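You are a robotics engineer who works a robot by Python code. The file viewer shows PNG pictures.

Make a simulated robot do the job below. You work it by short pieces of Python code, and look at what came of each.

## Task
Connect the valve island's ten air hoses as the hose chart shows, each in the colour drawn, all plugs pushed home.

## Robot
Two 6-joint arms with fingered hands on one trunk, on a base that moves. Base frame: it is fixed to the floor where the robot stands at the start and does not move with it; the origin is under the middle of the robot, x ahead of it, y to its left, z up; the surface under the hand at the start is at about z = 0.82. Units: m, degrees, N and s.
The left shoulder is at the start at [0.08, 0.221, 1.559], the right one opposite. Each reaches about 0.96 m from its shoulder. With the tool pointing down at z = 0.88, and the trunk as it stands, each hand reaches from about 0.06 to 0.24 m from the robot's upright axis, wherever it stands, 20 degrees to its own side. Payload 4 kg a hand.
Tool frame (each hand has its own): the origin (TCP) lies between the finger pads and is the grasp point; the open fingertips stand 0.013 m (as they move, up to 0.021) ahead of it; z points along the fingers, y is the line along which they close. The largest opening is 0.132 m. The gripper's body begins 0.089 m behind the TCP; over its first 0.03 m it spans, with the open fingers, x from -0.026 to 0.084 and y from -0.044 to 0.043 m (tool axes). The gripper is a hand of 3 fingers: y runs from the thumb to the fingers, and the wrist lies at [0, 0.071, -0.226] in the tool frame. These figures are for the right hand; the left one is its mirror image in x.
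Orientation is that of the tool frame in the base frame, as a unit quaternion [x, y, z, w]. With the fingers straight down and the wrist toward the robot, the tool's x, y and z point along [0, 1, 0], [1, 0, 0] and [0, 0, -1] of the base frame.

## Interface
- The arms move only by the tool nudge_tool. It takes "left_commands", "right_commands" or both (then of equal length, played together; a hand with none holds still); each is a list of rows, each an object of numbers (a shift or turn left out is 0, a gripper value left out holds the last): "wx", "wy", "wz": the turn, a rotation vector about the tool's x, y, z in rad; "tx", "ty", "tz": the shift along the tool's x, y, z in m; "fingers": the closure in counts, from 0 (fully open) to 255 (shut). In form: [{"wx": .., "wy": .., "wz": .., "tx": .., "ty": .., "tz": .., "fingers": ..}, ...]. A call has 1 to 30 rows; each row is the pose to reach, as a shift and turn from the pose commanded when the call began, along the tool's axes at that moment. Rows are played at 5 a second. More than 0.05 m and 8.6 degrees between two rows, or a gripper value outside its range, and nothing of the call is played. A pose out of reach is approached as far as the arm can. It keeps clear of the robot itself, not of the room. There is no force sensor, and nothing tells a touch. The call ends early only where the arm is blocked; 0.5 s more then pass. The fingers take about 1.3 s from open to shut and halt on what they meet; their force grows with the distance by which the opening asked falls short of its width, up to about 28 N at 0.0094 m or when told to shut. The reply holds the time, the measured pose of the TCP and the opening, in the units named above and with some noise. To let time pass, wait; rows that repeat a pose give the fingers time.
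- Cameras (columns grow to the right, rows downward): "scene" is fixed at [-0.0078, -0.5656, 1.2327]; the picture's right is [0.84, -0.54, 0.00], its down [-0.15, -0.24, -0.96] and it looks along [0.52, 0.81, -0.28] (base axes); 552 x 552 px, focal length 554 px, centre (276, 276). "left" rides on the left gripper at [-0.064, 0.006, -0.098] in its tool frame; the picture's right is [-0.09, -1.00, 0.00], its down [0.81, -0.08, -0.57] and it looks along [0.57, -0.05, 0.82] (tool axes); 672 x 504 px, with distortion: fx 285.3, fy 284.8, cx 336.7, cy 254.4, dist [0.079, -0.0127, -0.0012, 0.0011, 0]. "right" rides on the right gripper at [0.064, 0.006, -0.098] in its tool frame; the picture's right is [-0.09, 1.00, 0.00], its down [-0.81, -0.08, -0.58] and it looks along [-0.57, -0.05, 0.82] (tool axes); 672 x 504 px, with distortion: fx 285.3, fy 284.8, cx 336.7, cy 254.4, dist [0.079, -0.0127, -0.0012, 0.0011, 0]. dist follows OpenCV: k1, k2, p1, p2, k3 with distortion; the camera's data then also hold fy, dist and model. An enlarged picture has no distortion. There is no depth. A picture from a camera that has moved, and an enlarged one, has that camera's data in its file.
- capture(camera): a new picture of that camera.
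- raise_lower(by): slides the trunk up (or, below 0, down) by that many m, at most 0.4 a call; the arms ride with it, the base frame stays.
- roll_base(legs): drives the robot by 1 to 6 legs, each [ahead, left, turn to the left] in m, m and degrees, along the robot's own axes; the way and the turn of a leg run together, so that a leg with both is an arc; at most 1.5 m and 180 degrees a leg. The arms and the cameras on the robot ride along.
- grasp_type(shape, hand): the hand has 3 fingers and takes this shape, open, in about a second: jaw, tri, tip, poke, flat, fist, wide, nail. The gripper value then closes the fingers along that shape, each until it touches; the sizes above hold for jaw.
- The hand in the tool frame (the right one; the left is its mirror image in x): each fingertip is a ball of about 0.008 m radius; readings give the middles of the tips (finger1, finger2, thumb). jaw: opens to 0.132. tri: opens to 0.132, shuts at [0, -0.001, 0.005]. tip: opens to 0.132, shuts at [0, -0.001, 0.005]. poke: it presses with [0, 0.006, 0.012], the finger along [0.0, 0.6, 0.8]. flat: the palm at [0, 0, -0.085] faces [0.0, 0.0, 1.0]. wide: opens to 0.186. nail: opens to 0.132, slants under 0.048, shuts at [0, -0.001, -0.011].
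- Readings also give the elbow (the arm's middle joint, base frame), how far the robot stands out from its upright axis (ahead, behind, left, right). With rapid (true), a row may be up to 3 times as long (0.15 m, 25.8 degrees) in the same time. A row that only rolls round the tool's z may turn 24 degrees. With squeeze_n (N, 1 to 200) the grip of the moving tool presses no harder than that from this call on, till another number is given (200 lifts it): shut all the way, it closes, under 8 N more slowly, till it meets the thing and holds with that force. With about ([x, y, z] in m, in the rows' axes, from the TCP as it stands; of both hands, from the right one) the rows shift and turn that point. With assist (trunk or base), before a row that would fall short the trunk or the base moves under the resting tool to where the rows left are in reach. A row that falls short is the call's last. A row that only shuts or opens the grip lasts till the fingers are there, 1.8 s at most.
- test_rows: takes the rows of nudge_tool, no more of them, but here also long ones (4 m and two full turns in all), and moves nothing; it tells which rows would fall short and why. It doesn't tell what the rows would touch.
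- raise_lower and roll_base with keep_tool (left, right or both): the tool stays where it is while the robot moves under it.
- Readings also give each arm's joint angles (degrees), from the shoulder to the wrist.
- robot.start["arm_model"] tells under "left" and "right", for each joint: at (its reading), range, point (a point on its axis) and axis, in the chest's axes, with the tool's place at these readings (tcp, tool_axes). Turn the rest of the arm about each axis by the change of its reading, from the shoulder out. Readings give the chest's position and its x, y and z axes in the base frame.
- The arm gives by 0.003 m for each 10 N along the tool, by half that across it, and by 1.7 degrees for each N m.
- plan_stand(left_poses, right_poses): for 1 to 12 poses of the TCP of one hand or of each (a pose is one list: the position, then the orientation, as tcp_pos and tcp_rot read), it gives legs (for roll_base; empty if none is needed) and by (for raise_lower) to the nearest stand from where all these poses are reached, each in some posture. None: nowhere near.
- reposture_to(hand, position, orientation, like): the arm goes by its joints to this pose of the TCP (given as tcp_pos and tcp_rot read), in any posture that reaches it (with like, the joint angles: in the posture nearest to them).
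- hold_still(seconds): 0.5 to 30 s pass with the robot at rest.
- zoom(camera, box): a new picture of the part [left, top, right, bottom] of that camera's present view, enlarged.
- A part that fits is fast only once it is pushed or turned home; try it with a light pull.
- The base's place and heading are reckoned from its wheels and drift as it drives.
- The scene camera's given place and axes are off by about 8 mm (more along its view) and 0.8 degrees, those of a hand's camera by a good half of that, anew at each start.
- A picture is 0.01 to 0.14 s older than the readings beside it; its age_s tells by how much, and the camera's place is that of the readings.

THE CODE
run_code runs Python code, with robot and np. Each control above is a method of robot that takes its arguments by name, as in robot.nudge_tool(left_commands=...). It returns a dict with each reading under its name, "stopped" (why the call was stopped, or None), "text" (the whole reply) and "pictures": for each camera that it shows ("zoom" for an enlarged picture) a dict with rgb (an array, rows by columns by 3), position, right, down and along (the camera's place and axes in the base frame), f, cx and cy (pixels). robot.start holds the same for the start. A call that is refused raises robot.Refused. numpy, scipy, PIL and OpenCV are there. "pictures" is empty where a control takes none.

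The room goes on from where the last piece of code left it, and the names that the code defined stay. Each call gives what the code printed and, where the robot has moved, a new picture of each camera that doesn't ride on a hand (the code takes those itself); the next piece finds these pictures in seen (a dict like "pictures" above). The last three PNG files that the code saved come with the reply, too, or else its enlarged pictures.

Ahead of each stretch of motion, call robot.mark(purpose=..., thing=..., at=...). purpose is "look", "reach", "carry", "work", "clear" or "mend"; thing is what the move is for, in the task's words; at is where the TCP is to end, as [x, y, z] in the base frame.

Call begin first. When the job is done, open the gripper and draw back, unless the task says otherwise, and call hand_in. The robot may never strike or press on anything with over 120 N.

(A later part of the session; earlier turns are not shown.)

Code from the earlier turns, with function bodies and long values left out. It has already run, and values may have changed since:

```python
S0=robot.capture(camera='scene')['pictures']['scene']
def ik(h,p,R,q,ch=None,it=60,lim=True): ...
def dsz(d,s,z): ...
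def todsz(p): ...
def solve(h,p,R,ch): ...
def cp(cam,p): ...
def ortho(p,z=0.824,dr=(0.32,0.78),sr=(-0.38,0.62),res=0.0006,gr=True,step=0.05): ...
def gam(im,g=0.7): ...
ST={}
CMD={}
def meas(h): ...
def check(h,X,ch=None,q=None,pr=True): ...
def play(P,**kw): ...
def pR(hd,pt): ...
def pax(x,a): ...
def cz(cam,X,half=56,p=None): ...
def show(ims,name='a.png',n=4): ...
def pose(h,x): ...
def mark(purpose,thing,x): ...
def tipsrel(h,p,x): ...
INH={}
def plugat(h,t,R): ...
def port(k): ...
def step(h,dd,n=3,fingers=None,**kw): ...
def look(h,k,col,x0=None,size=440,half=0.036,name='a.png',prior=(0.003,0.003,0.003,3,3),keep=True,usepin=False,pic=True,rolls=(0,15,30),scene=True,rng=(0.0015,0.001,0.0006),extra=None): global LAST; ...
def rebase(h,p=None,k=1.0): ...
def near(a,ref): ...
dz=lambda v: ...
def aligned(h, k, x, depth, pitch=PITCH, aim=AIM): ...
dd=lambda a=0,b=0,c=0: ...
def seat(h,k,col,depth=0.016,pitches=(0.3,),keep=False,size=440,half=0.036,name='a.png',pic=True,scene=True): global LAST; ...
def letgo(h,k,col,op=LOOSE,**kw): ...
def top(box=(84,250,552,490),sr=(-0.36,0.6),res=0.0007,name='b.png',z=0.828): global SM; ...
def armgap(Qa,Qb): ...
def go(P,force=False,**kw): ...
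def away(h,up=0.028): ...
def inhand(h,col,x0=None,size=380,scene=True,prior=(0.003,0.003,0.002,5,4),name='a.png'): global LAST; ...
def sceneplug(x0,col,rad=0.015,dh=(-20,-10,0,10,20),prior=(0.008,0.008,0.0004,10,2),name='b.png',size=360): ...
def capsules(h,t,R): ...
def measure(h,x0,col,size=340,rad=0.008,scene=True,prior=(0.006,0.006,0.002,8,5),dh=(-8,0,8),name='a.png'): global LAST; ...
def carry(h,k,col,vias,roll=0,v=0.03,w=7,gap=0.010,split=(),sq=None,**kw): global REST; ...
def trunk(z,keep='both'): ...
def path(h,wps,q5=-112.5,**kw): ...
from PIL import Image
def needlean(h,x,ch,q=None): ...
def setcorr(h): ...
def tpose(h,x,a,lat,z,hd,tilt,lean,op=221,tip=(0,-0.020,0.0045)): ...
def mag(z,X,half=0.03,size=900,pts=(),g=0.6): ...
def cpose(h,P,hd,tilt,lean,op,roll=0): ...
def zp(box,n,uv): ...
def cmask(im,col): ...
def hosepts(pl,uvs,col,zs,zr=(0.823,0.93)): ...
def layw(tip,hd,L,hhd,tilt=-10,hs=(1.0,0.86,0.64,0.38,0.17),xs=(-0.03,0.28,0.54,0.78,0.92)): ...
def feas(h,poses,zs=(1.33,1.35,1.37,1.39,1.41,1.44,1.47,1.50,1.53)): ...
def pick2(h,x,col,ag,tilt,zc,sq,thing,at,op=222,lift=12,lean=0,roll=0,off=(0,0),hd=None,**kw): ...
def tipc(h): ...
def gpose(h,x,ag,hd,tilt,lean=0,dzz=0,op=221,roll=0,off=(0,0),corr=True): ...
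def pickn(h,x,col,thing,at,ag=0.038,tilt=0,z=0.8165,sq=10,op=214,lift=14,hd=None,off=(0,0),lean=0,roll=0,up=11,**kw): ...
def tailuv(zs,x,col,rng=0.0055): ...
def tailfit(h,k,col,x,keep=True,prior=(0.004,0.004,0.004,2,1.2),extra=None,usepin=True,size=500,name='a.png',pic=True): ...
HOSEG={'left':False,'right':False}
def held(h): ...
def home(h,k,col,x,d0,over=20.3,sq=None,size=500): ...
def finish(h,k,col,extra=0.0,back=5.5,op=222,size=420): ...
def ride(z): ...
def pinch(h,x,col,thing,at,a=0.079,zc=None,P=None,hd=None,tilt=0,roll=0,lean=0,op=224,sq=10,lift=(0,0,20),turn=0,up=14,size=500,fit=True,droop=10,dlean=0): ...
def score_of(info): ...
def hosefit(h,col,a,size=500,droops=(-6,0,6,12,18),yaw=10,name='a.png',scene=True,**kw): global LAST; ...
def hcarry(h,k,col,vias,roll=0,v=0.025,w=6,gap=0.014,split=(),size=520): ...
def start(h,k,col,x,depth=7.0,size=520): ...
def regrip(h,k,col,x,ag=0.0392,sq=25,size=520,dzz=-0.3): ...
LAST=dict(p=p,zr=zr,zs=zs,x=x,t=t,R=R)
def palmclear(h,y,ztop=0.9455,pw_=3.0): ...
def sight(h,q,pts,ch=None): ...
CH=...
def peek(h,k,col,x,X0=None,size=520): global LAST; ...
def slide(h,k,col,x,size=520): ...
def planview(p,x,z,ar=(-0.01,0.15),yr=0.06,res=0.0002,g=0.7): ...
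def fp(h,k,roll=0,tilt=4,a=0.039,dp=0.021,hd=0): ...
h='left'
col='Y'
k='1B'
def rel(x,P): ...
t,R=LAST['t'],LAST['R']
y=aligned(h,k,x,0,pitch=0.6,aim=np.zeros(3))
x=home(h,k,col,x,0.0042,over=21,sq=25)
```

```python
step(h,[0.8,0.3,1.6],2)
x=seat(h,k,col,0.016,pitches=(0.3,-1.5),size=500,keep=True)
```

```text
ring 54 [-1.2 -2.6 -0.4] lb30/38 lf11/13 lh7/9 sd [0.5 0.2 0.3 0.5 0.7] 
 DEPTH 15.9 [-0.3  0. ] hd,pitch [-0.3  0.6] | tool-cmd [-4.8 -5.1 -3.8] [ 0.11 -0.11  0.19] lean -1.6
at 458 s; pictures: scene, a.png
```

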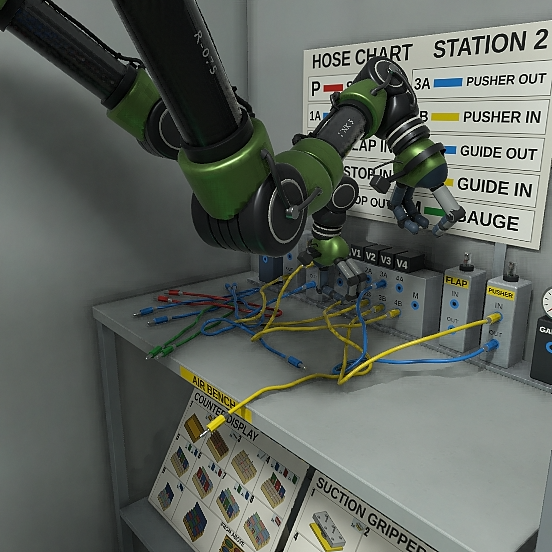

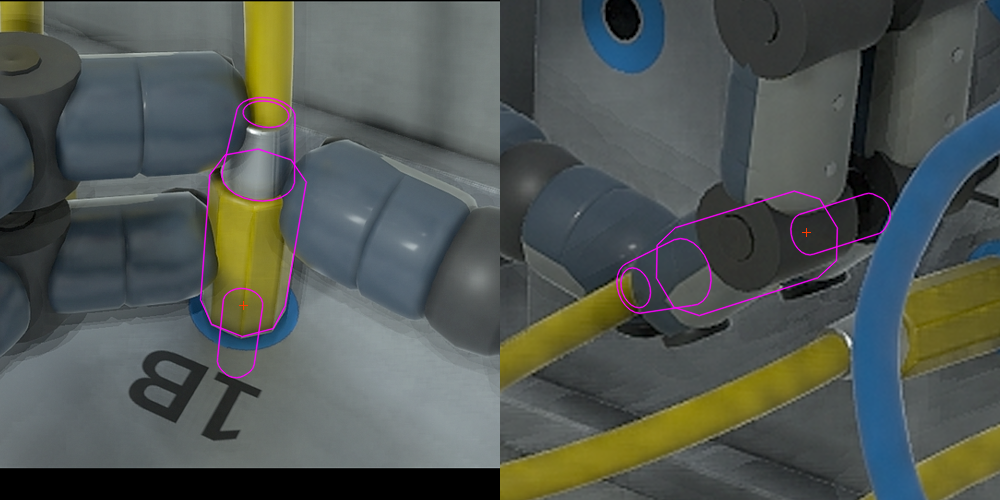

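```python
CMD[h][2]-=0.0; c=CMD[h].copy()
play({h:np.array([c+dd(-4,0,-1),c+dd(-6.8,0,-1.6)])})
x=seat(h,k,col,pitches=(0.3,),pic=False); assert x[0]-port(k)[0]>0.015
x=letgo(h,k,col,op=223,size=480)
z1=cz('scene',dsz(0.57,0.40,0.835),half=60,p=S0); Image.fromarray(gam(z1['rgb'],0.65)).resize((1104,1104),Image.BICUBIC).save('c.png')
top(sr=(-0.36,0.6),name='b.png')
```

```text
ring 54 [-0.6 -1.6 -0.1] lb29/37 lf11/13 lh7/9 sd [0.5 0.3 0.3 0.5 0.6] 
 DEPTH 16.2 [-0.4 -0.1] hd,pitch [-0.6 -0.2] | tool-cmd [ 1.2 -4.8 -1.2] [0.12 0.02 0.05] lean -3.8
ring 62 [-1.3 -1.9 -0.8] lb38/74 lf20/23 lh11/11 sh2/2 sd [0.2 0.2 0.3 0.4 0.4] 
 DEPTH 16.0 [ 0.1 -0.3] hd,pitch [ 0.4 -0.6] | tool-cmd [-0.7 -5.1 -0.2] [ 0.1  -0.02  0.08] lean -3.4
at 461 s; pictures: scene, a.png, c.png, b.png
```

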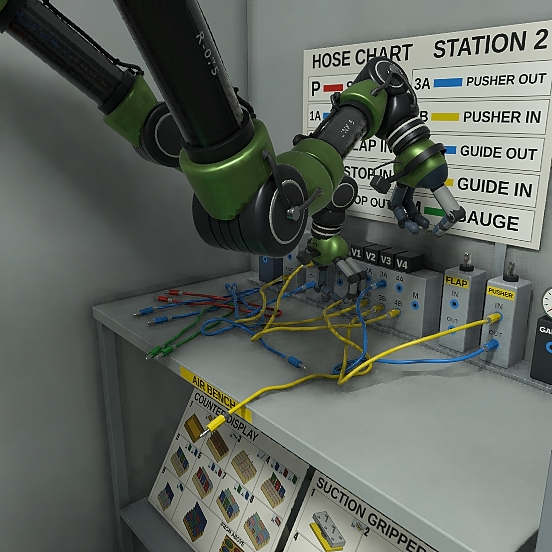

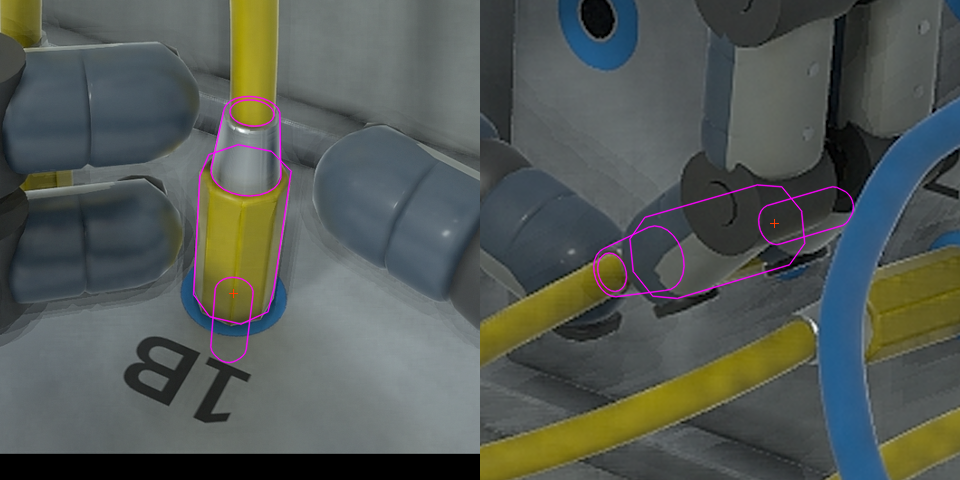

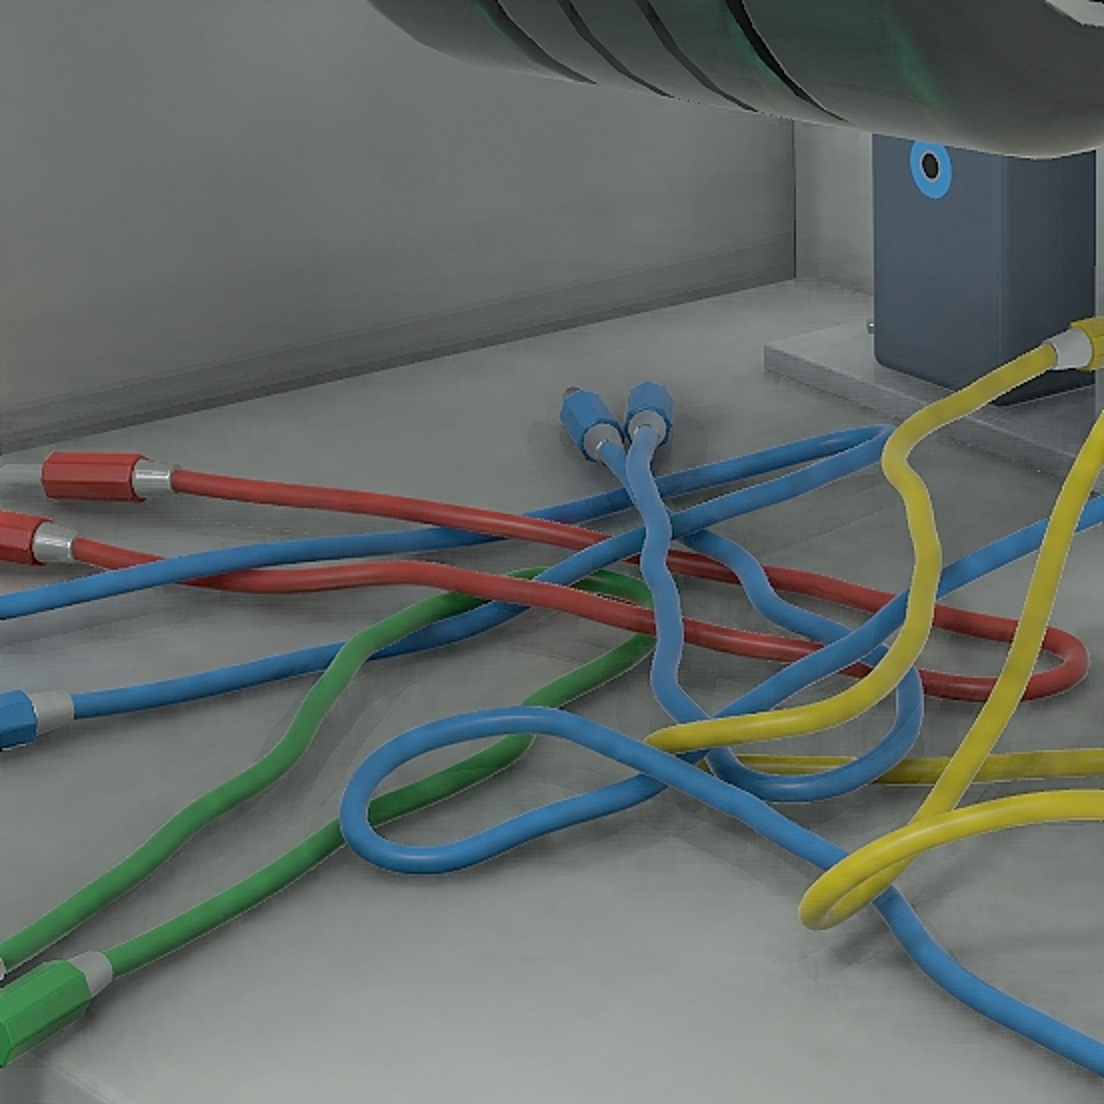

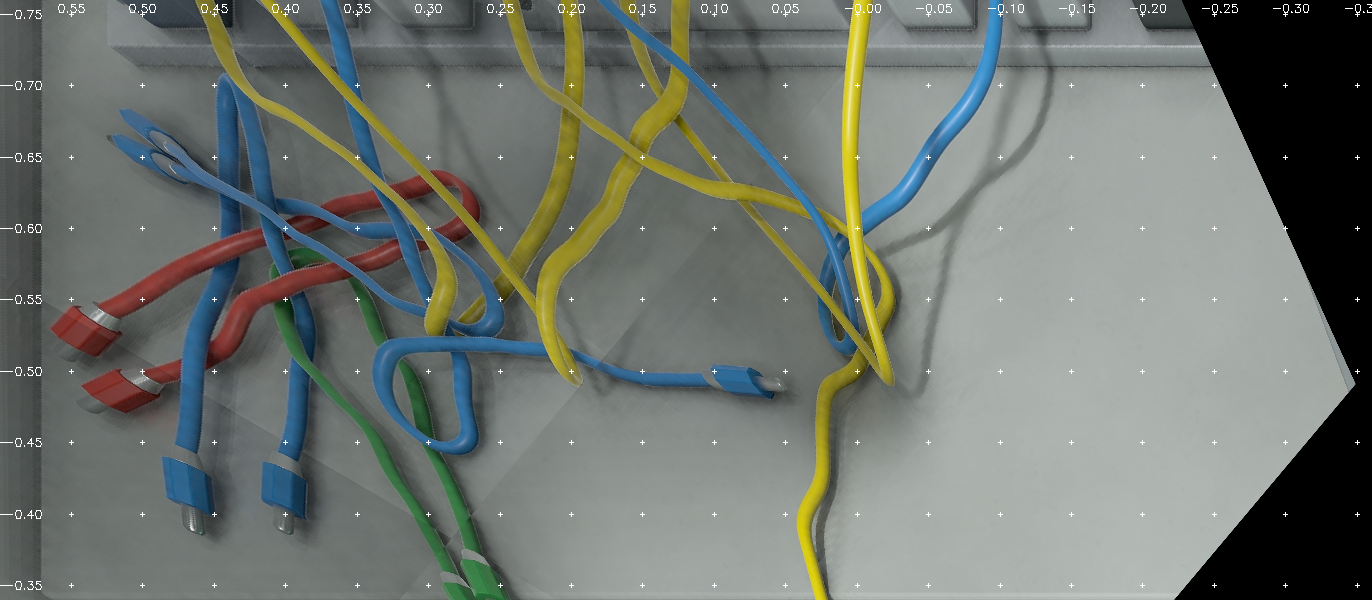

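```python
z1=cz('scene',dsz(0.38,0.28,0.828),half=46,p=S0); Image.fromarray(gam(z1['rgb'],0.65)).resize((1104,1104),Image.BICUBIC).save('a.png')
Image.fromarray(gam(ortho(z1,z=0.826,sr=(0.18,0.42),dr=(0.29,0.50),res=0.0003),0.7)).save('b.png')
feas('right',[np.r_[0.40,0.28,0.865,-158,0,0,208,0],np.r_[0.40,0.28,0.816,-158,0,0,208,0],np.r_[0.40,0.28,0.816,-158,0,10,208,0],np.r_[0.42,0.32,0.816,90,0,0,208,0],np.r_[0.42,0.2,0.816,90,0,0,208,0],np.r_[0.495,0.10,0.816,-92,0,0,208,0]],zs=(1.37,1.41,1.44,1.47,1.5,1.53,1.56))
```

```text
1.37  93/  -90 |  86/  -84 |  84/  -86 |  77/  -78 |  98/  -78 |    --    
1.41  87/  -85 |  80/  -78 |  77/  -80 |  70/  -72 |  92/  -72 |    --    
1.44  83/  -81 |  74/  -74 |  71/  -76 |  64/  -68 |  87/  -68 |    --    
1.47  78/  -77 |  68/  -70 |  65/  -71 |  57/  -63 |  81/  -64 |  54/ -114
1.5  72/  -73 |  60/  -65 |  57/  -65 |  48/  -58 |  75/  -59 |  44/ -108
1.53  65/  -68 |  51/  -60 |  48/  -60 |  34/  -52 |  67/  -55 |  29/  -98
1.56  57/  -63 |  38/  -54 |  34/  -52 |    --     |  59/  -50 |    --
at 461 s; pictures: a.png, b.png
```

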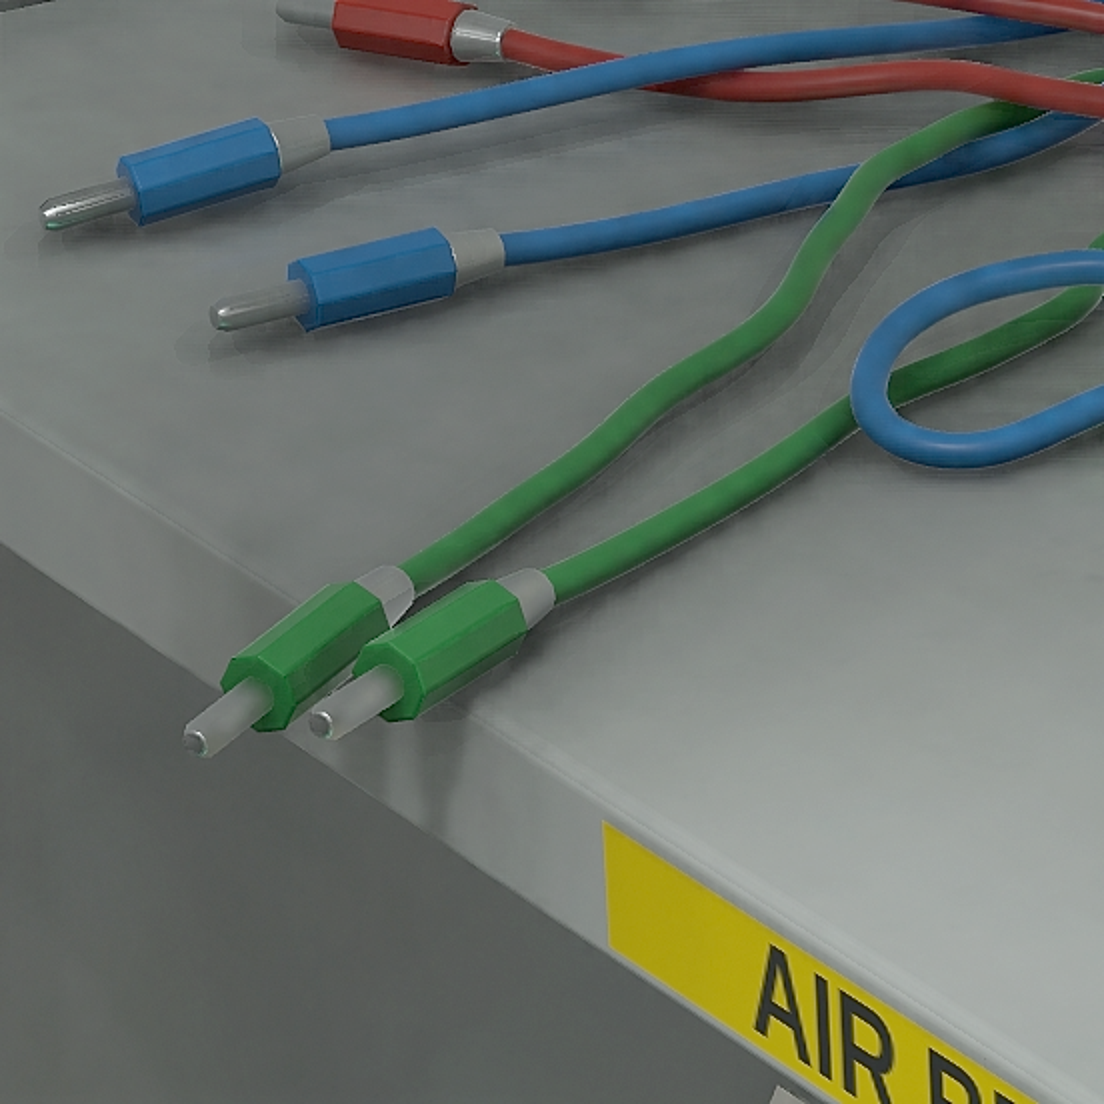

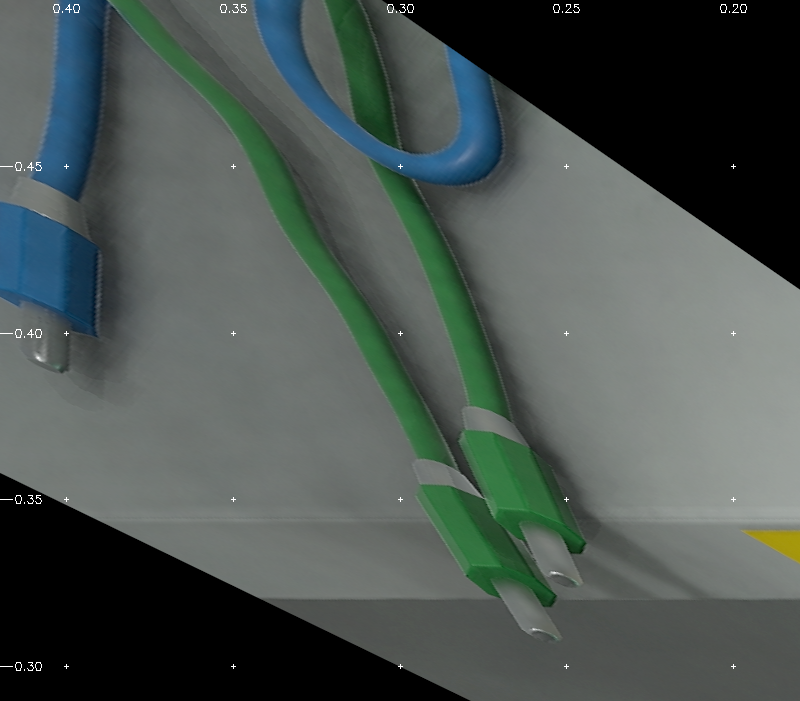

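```python
xG=sceneplug([0.326,0.251,0.8284,-156,0],'G',prior=(0.008,0.008,0.001,10,3),name='a.png',size=400,rad=0.006,dh=(-6,0,6))
gG=pax(xG,0.079); print(gG)
a1=away('left',0.028); a1[0]-=0.008; a1[5]+=4; a1[1]-=0.004
XL=path('left',[a1,[0.675,0.21,0.945,0,6,-10,215,0],[0.655,0.33,1.0,0,4,0,208,0],[0.64,0.45,1.0,0,0,0,208,0]])
yr=np.r_[gG[:2],0.868,-157,0,0,208,0]
XR=path('right',[[0.55,-0.02,1.01,-70,0,0,208,0],[0.43,0.16,0.95,-135,0,0,208,0],yr]); print(XR[:,7].round(0),XL[-1])
b,QL=check('left',XL); b,QR=check('right',XR); print(armgap(QL,QR))
```

```text
[   0.3236    0.2476    0.8277 -156.7807   -0.9959   35.3248] sp40/48 sb68/82 sd [1.  2.  1.  0.5 0.4]
[0.3962 0.2788 0.8291]
[23. 30. 36. 39. 41. 44. 46. 48. 49. 49. 49. 47. 45. 41. 37. 33. 28. 23. 18. 13.  8.  3.  1.  0.] [  0.64   0.45   1.     0.    -0.     0.   208.     0.  ]
left 10 rows; unreachable [] margin 8@4 clear 0.043@0 q end [   6.   29.   82.  -41. -102. -108.] max dq 14.0
right 24 rows; unreachable [] margin 2@5 clear 0.132@23 q end [-46.  14.  82.  37. -80. 112.] max dq 10.0
0.03602692262367886
at 461 s; pictures: a.png
```

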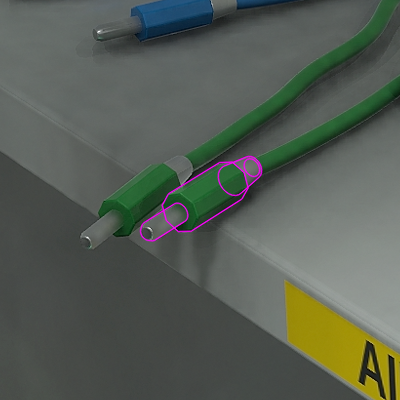

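```python
def gaps(QL,QR): 
    n=max(len(QL),len(QR)); return np.array([armgap(QL[min(i,len(QL)-1)][None],QR[min(i,len(QR)-1)][None]) for i in range(n)]).round(2)
print(gaps(QL,QR))
G0=np.r_[gG[:2],0.816,-157,0,0,255,0]
W=[[0.34,0.255,0.845,-157,0,0,255,0],[0.265,0.215,0.92,-150,0,0,255,0],[0.27,0.14,1.08,-95,0,0,255,0],[0.35,0.02,1.28,-35,0,0,255,0],[0.43,-0.12,1.41,-5,0,0,255,0]]
qr=solve('right',*pose('right',G0),CH); qr,_=ik('right',*pose('right',G0),QR[-1],CH)
XW=path('right',W,start=G0,q=qr,v=0.03,w=7); b,QW=check('right',XW,q=qr); print(XW[:,7].round(0)); print(QW[::4].round(0)); print(gaps(QL[-1:],QW))
```

```text
[0.12 0.1  0.08 0.09 0.12 0.15 0.18 0.21 0.22 0.22 0.21 0.2  0.19 0.17 0.15 0.14 0.13 0.11 0.1  0.08 0.06 0.05 0.04 0.04]
right 38 rows; unreachable [29, 30, 31, 32, 33, 34, 35, 36, 37] margin 1@23 clear 0.082@0 q end [ -31.   28.  147.  -80. -112. -119.] max dq 22.0
[  3.  10.  17.  23.  28.  33.  39.  45.  51.  56.  61.  65.  69.  73.  77.  81.  85.  89.  94.  98. 102. 107. 111. 115. 118. 120. 119. 116. 111.
 106. 101.  96.  90.  85.  79.  74.  71.  70.]
[[ -47.   12.   76.   36.  -72.  107.]
 [ -65.   -7.  102.    9.  -59.  120.]
 [ -86.  -17.  117.  -21.  -66.  131.]
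 [ -94.  -18.  122.  -35.  -81.  115.]
 [-100.  -17.  123.  -47.  -99.   97.]
 [-102.  -18.  123.  -66. -112.   77.]
 [ -95.  -21.  125.  -88. -114.   53.]
 [ -83.  -22.  143.  -99. -113.   10.]
 [ -67.  -13.  147.  -98. -108.  -45.]
 [ -34.   25.  147.  -82. -111. -115.]]
[0.05 0.03 0.02 0.03 0.05 0.06 0.06 0.06 0.06 0.07 0.07 0.08 0.08 0.09 0.09 0.1  0.1  0.1  0.11 0.11 0.11 0.11 0.11 0.12 0.12 0.13 0.14 0.15 0.15
 0.15 0.14 0.13 0.13 0.13 0.14 0.19 0.2  0.2 ]
at 461 s; pictures: none, as the robot has not moved
```

```python
XL=path('left',[a1,[0.675,0.21,0.945,0,6,-10,215,0],[0.66,0.34,1.03,0,4,0,208,0],[0.66,0.46,1.10,0,0,0,208,0]])
b,QL=check('left',XL); print(gaps(QL,QR).min(),gaps(QL[-1:],QW[:20]).min(),XL[-1])
mark('reach','green hose',yr)
go({'left':XL,'right':XR})
h='right'; col='G'; x=measure(h,xG,'G',size=520,rad=0.005); setcorr(h)
pl=cp(h,LAST['p']); Image.fromarray(np.hstack([planview(pl,x,0.825),planview(pl,x,0.829)])).save('b.png')
```

```text
left 11 rows; unreachable [] margin 5@9 clear 0.042@0 q end [   7.   38.   84.  -43. -110. -117.] max dq 14.0
0.03 0.05 [  0.66   0.46   1.1    0.     0.     0.   208.     0.  ]
left 11 rows; unreachable [] margin 5@9 clear 0.042@0 q end [   7.   38.   84.  -43. -110. -117.] max dq 14.0
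right 24 rows; unreachable [] margin 2@5 clear 0.132@23 q end [-46.  14.  82.  37. -80. 112.] max dq 10.0
arm gap 0.033
rp26/26 rb51/76 rf16/20 rh10/10 sp36/47 sb61/81 sd [0.3 0.6 0.3 0.2 0.3] shift [ 0.1 -0.5 -1.8] 
 plug [   0.3245    0.2487    0.8274 -155.743    -0.0776   36.7758] centre z 0.8274
corr [ 1.1 -1.   0.1] meas-vis [0.4 1.  0.6]
at 467 s; pictures: scene, a.png, b.png
```

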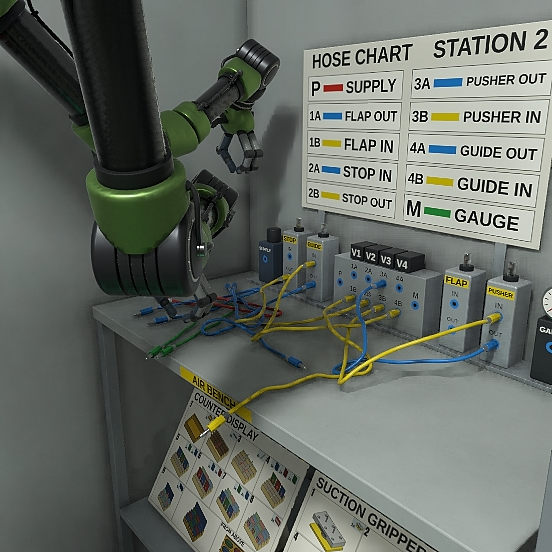

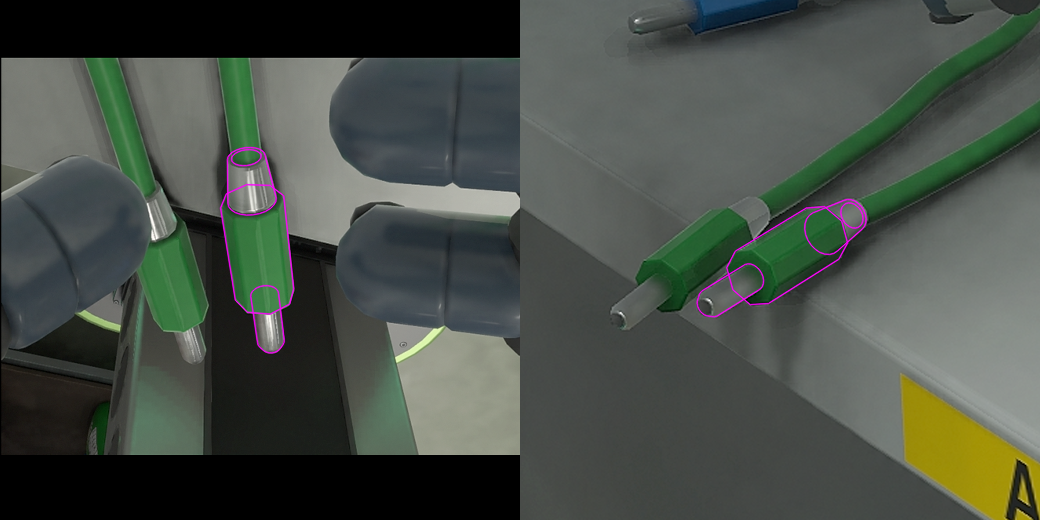

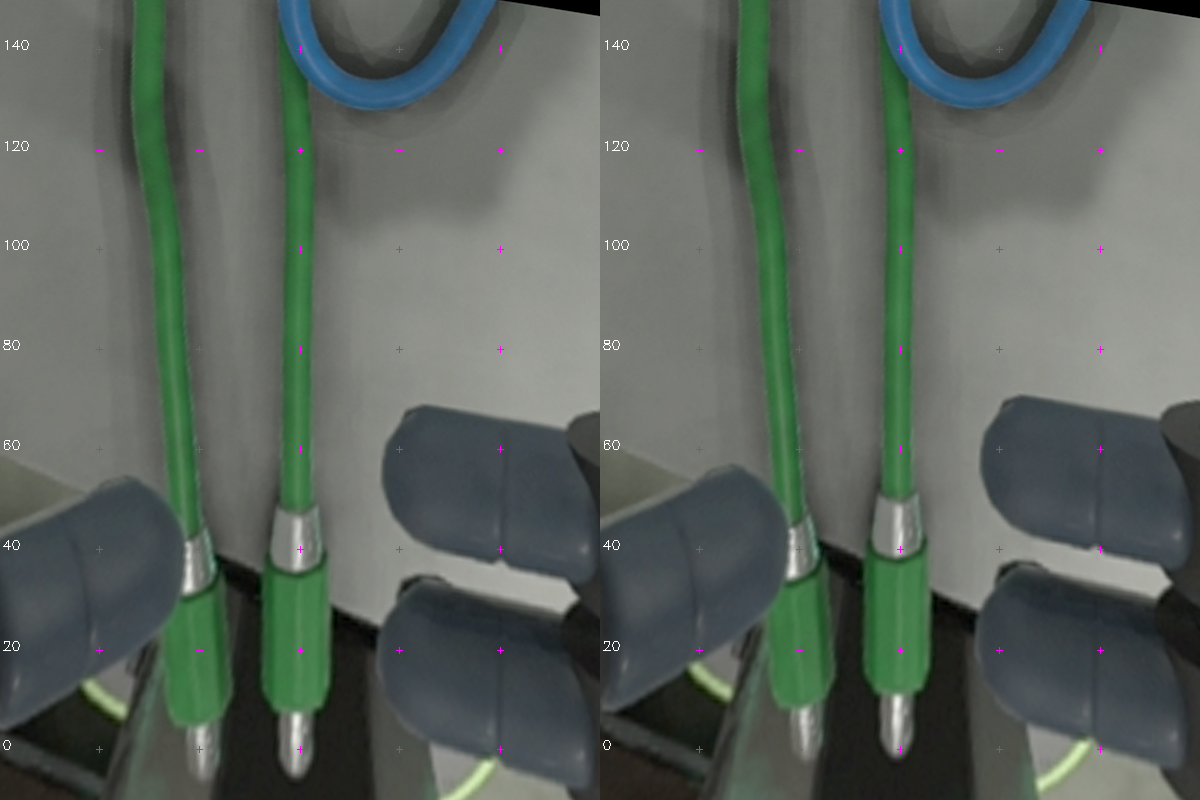

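```python
u=np.array([np.cos(np.radians(x[3])),np.sin(np.radians(x[3])),0]); n=np.array([-u[1],u[0],0])
P=pax(x,0.079)+0.0003*n; k='GAUGE'
x=pinch(h,x,col,'green hose',port(k)-[0.08,0,0],P=P,zc=0.8284,op=229,lift=tuple(u*12+[0,0,16]),fit=True)
Image.fromarray(gam(LAST['p']['rgb'],0.8)).save('b.png')
```

```text
right 6 rows; unreachable [] margin 35@0 clear 0.081@4 q end [-45.  15.  72.  39. -74. 104.] max dq 3.0
arm gap 0.038
pressed [0.  0.4 2.7] [[0.0124, 0.0045, -0.0103], [-0.0115, 0.0056, -0.0099], [0.0008, -0.0102, -0.0116]]
right 2 rows; unreachable [] margin 38@1 clear 0.089@0 q end [-46.  13.  78.  38. -77. 107.] max dq 3.0
arm gap 0.054
[[0.0128, 0.0056, -0.01], [-0.0115, 0.0056, -0.0099], [-0.0008, -0.0091, -0.0119]]
rp17/17 rb59/73 rf26/27 rh11/12 sp37/51 sb34/85 sd [0.1 0.1 0.1 0.2 0.2] [   0.3098    0.256     0.8376 -164.9396   -3.5685    7.296 ]
in hand: tip [-76.6 -13.3  -6.5] dir [-0.986 -0.158  0.059]
at 471 s; pictures: scene, a.png, b.png
```

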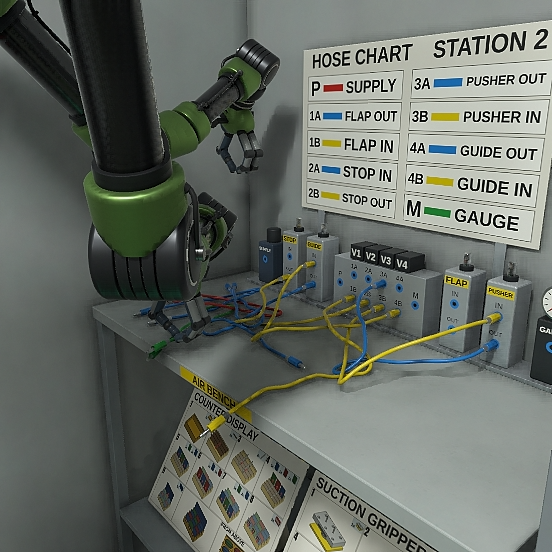

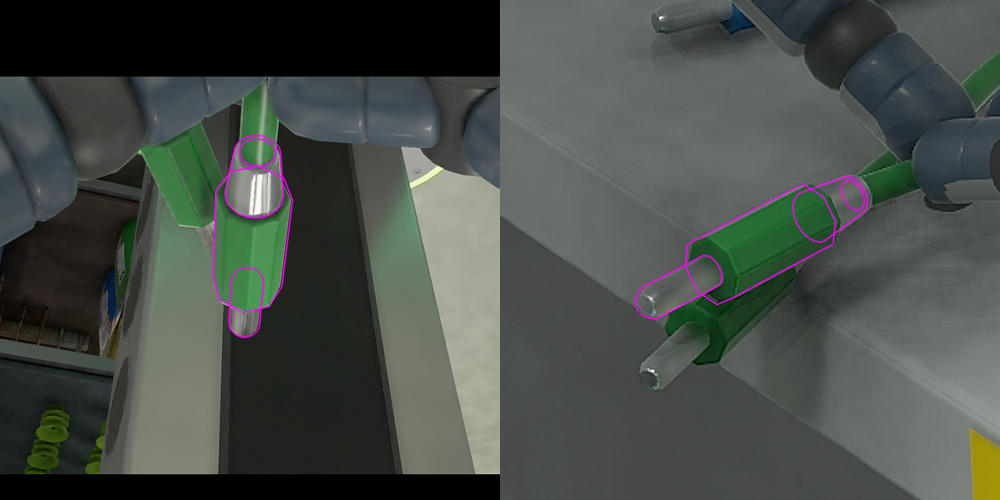

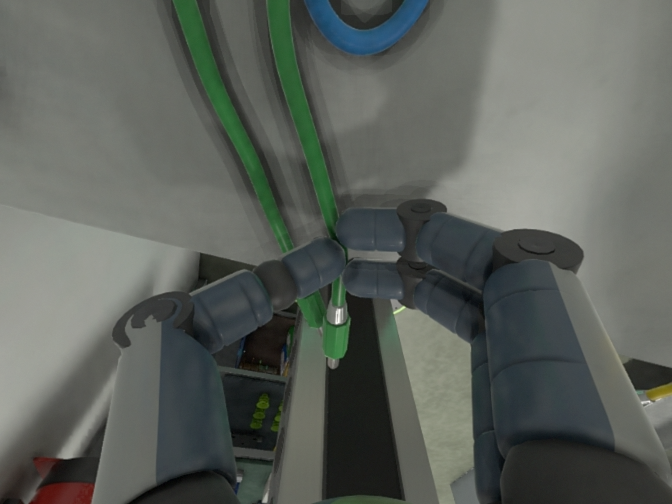

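```python
t,R=LAST['t'],LAST['R']; C=t+R@tipc(h); zs=cz('scene',C,half=46,p=S0); zr=cz(h,C,half=56,p=LAST['p'])
pts=[(t+R@np.array(f),0.008) for f in ST[h+'_fingertips']]
show([mag(zs,C,0.035,700,pts),mag(zr,C,0.025,700,pts)])
```

```text
at 471 s; pictures: a.png
```

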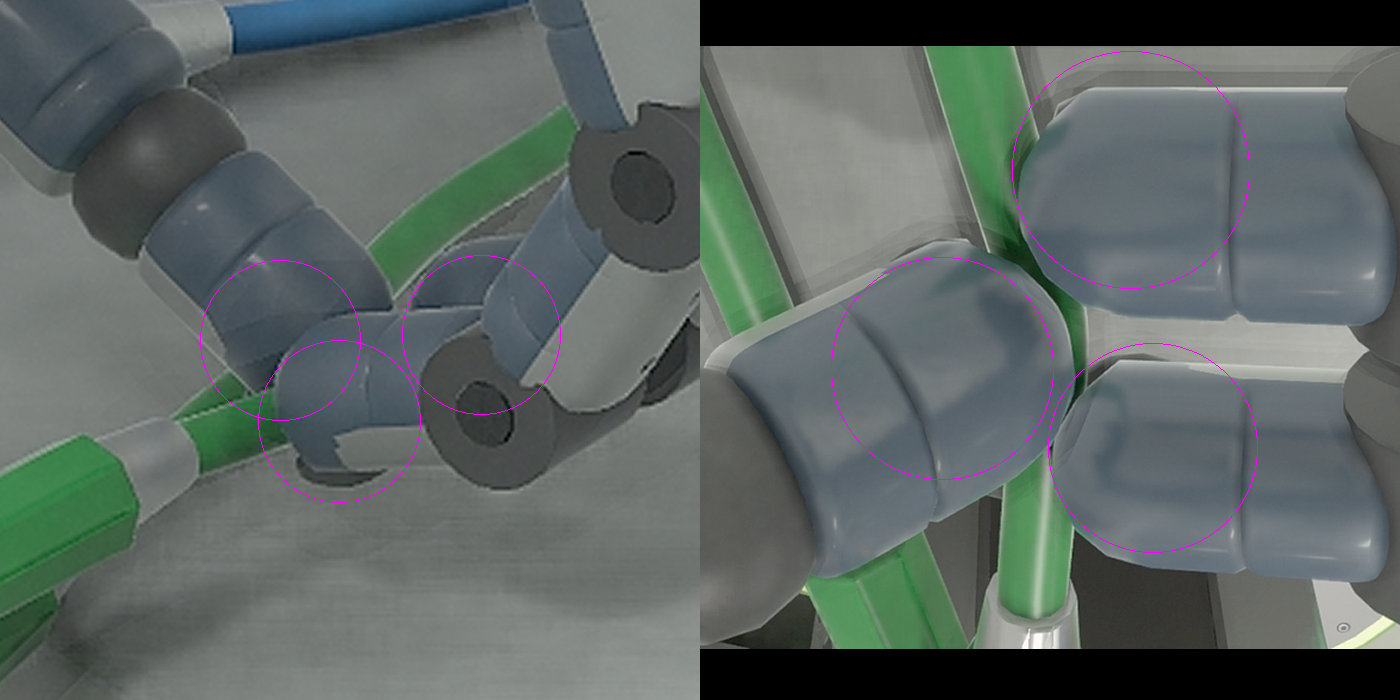

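```python
c=CMD[h].copy(); E=c.copy(); E[:3]+=0.026*n-0.012*u; E[2]=0.8172; E[3]+=8; M=0.5*(c+E); M[2]=c[2]-0.003
mark('mend','green hose plug',E); X=path(h,[M,E],v=0.013,w=5,auto=False); O=E.copy(); O[6]=218
go({h:np.vstack([X,O])}); HOSEG[h]=False
x0=plugat(h,*meas(h)); x0[2]=0.828; x0[4]=0
x=measure(h,x0,'G',size=520,rad=0.012,dh=(-16,-8,0,8,16)); setcorr(h); print(tipsrel(h,LAST['p'],x).round(1))
```

```text
right 6 rows; unreachable [] margin 34@4 clear 0.081@4 q end [-42.  15.  72.  40. -81.  95.] max dq 4.0
arm gap 0.057
rp10/19 rb63/76 rf25/26 rh11/11 sp24/44 sb46/75 sd [0.4 0.7 0.4 0.2 0.3] shift [ 0.2 -0.5 -0.1] 
 plug [   0.338     0.2165    0.8273 -145.3246   -0.1426   27.4334] centre z 0.8274
corr [ 0.6 -0.2 -0.8] meas-vis [-0.2  0.1  0.2]
[[ 91.1  26.2   1.8]
 [ 67.2  24.7   1.3]
 [ 80.4 -13.2   3.5]]
at 473 s; pictures: scene, a.png
```

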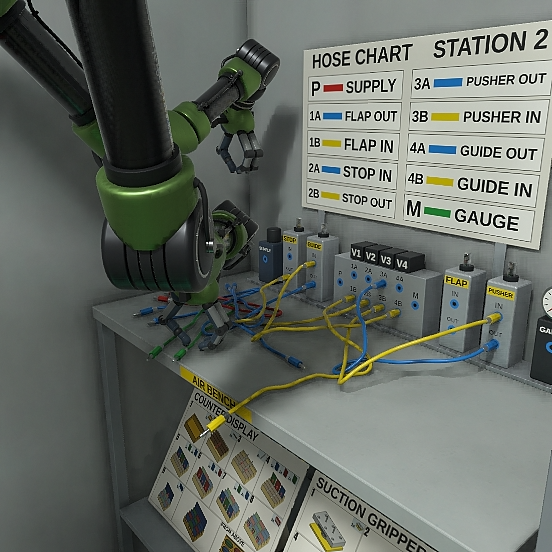

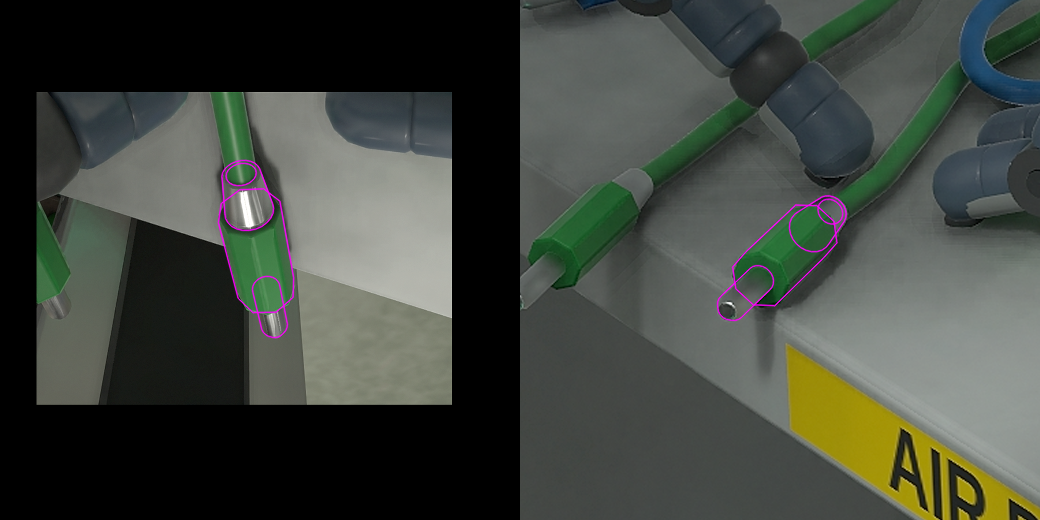

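```python
G=gpose(h,x,0.0398,near(x[3],CMD[h][3])+1.2,0,0,0,op=216); G[2]=0.8168; c=CMD[h].copy(); M=c+0.45*(G-c); M[:3]+=-0.002*n+[0,0,0.001]; M[6]=216
mark('reach','green hose plug',G); go({h:path(h,[M,G],v=0.014,auto=False)})
x=inhand(h,col,x,size=520)
```

```text
right 5 rows; unreachable [] margin 31@4 clear 0.081@4 q end [-43.   9.  79.  40. -84.  95.] max dq 2.0
rp20/23 rb71/76 rf20/21 rh10/10 sp29/43 sb44/61 sd [0.3 0.6 0.3 0.2 0.3] shift [ 0.3 -0.5  0.6]
in hand: tip [-41.   -1.8  -9.3] dir [-1.    -0.022 -0.003]
tips [[53.2, 18.7, 2.2], [29.2, 18.8, 1.5], [40.6, -18.7, 3.1]] roll 33.0
at 474 s; pictures: scene, a.png
```

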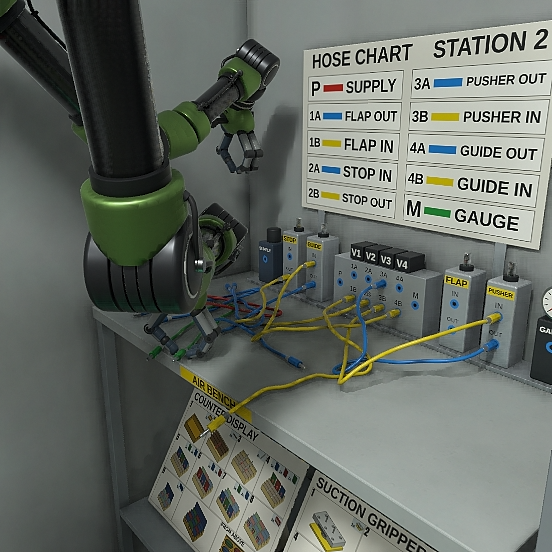

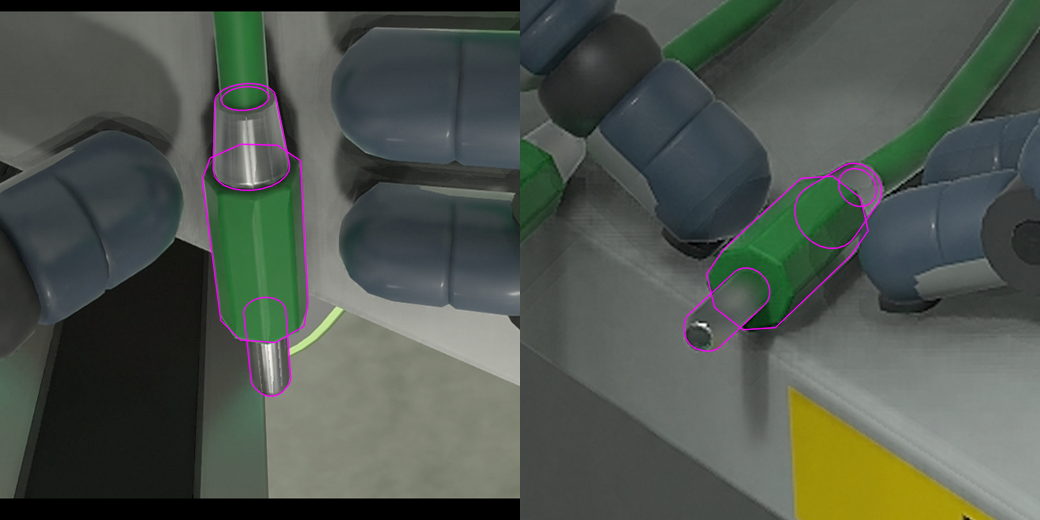

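```python
u=todsz(pR(x[3],0)[:,0]); G=CMD[h].copy(); G[:3]+=0.001*u+[0,0,-0.0017]; G2=G.copy(); G2[6]=255
go({h:np.array([G,G2])},squeeze_n=10); print(ST[h+'_fingertips'],((todsz(meas(h)[0])-G[:3])*1000).round(1))
mark('carry','green hose plug to GAUGE',port(k)-[0.04,0,0.012]); c=CMD[h].copy()
play({h:np.array([c+dz(2),c+dd(*(u*3+[0,0,7])),c+dd(*(u*9+[0,0,14]))])}); print(ST[h+'_fingertips']); assert held(h)
x=inhand(h,col,size=520)
```

```text
right 2 rows; unreachable [] margin 31@0 clear 0.079@0 q end [-43.   9.  79.  40. -84.  95.] max dq 0.0
[[0.0118, 0.01, -0.011], [-0.0123, 0.0106, -0.0112], [-0.0007, -0.0122, -0.013]] [-0.3  1.1  1.2]
[[0.0118, 0.01, -0.011], [-0.0123, 0.0106, -0.0112], [-0.0007, -0.0122, -0.013]]
rp20/24 rb35/36 rf5/12 rh6/6 sp33/44 sb37/39 sd [0.3 0.6 0.3 0.3 0.4] shift [ 0.4 -0.5  0.3]
in hand: tip [-39.7  -2.7 -10. ] dir [-0.999 -0.05  -0.018]
tips [[52.0, 10.1, 1.9], [28.0, 11.9, 1.7], [38.4, -11.5, 3.7]] roll 37.0
at 476 s; pictures: scene, a.png
```

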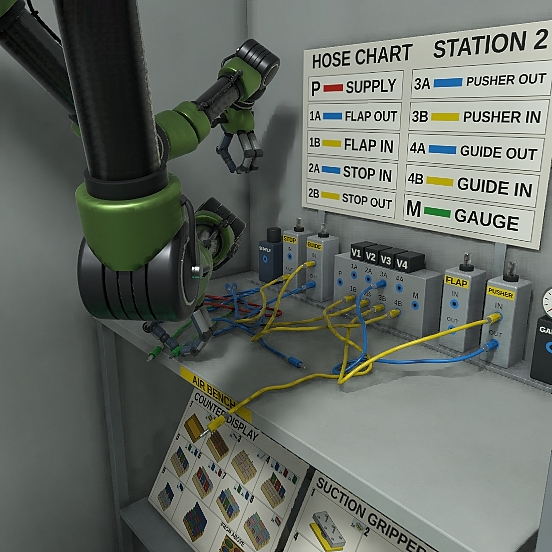

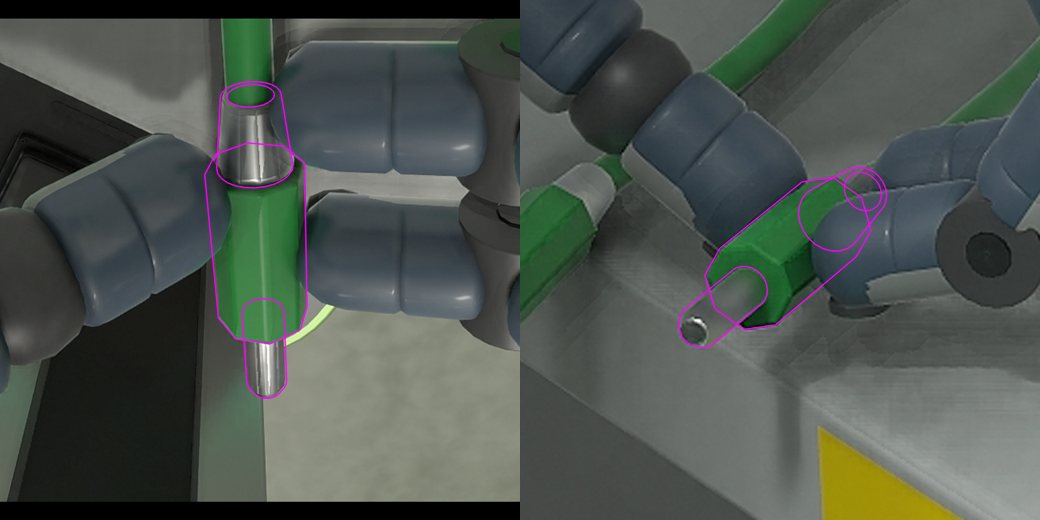

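```python
rebase(h,LAST['p'])
X=path(h,[[0.31,0.19,0.86,-145,0,0,255,0],[0.265,0.12,0.92,-128,0,0,255,0]],v=0.022,w=6); print(X[:,7].round(0))
go({h:X},squeeze_n=13); print(ST[h+'_fingertips']); assert held(h)
Image.fromarray(gam(robot.capture(camera=h)['pictures'][h]['rgb'],0.8)).save('a.png')
Image.fromarray(gam(robot.capture(camera='left')['pictures']['left']['rgb'],0.7)).save('b.png')
```

```text
[0. 0. 0. 0. 0. 0. 0. 0. 0. 0.]
right 10 rows; unreachable [] margin 4@9 clear 0.097@0 q end [ -41.  -11.  119.   42. -111.   94.] max dq 5.0
arm gap 0.079
[[0.0118, 0.01, -0.011], [-0.0125, 0.0105, -0.0097], [0.0, -0.0125, -0.0134]]
at 479 s; pictures: scene, a.png, b.png
```

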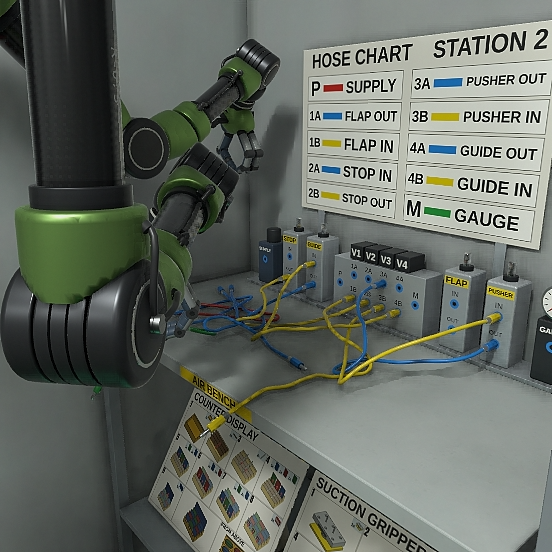

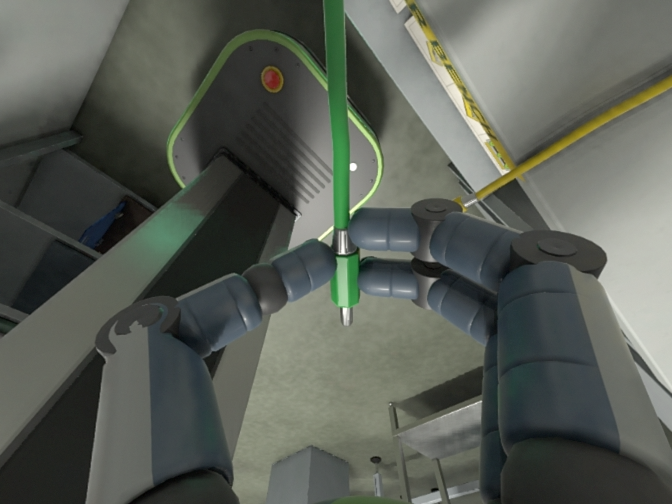

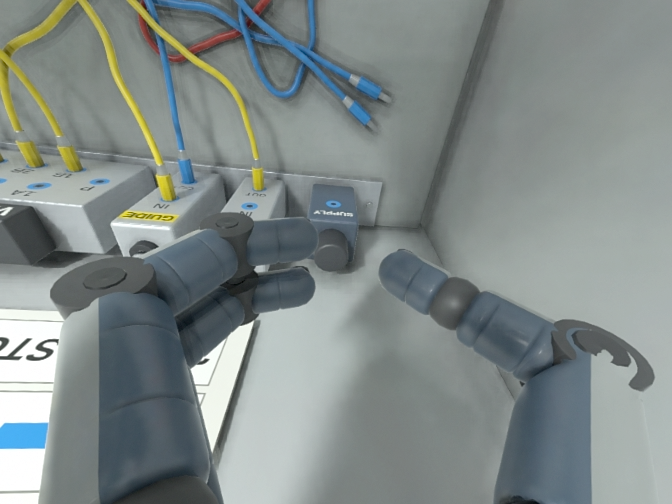

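```python
z1=cz('scene',dsz(0.45,0.34,0.83),half=50,p=S0); Image.fromarray(gam(z1['rgb'],0.6)).resize((1104,1104),Image.BICUBIC).save('a.png')
```

```text
at 479 s; pictures: a.png
```

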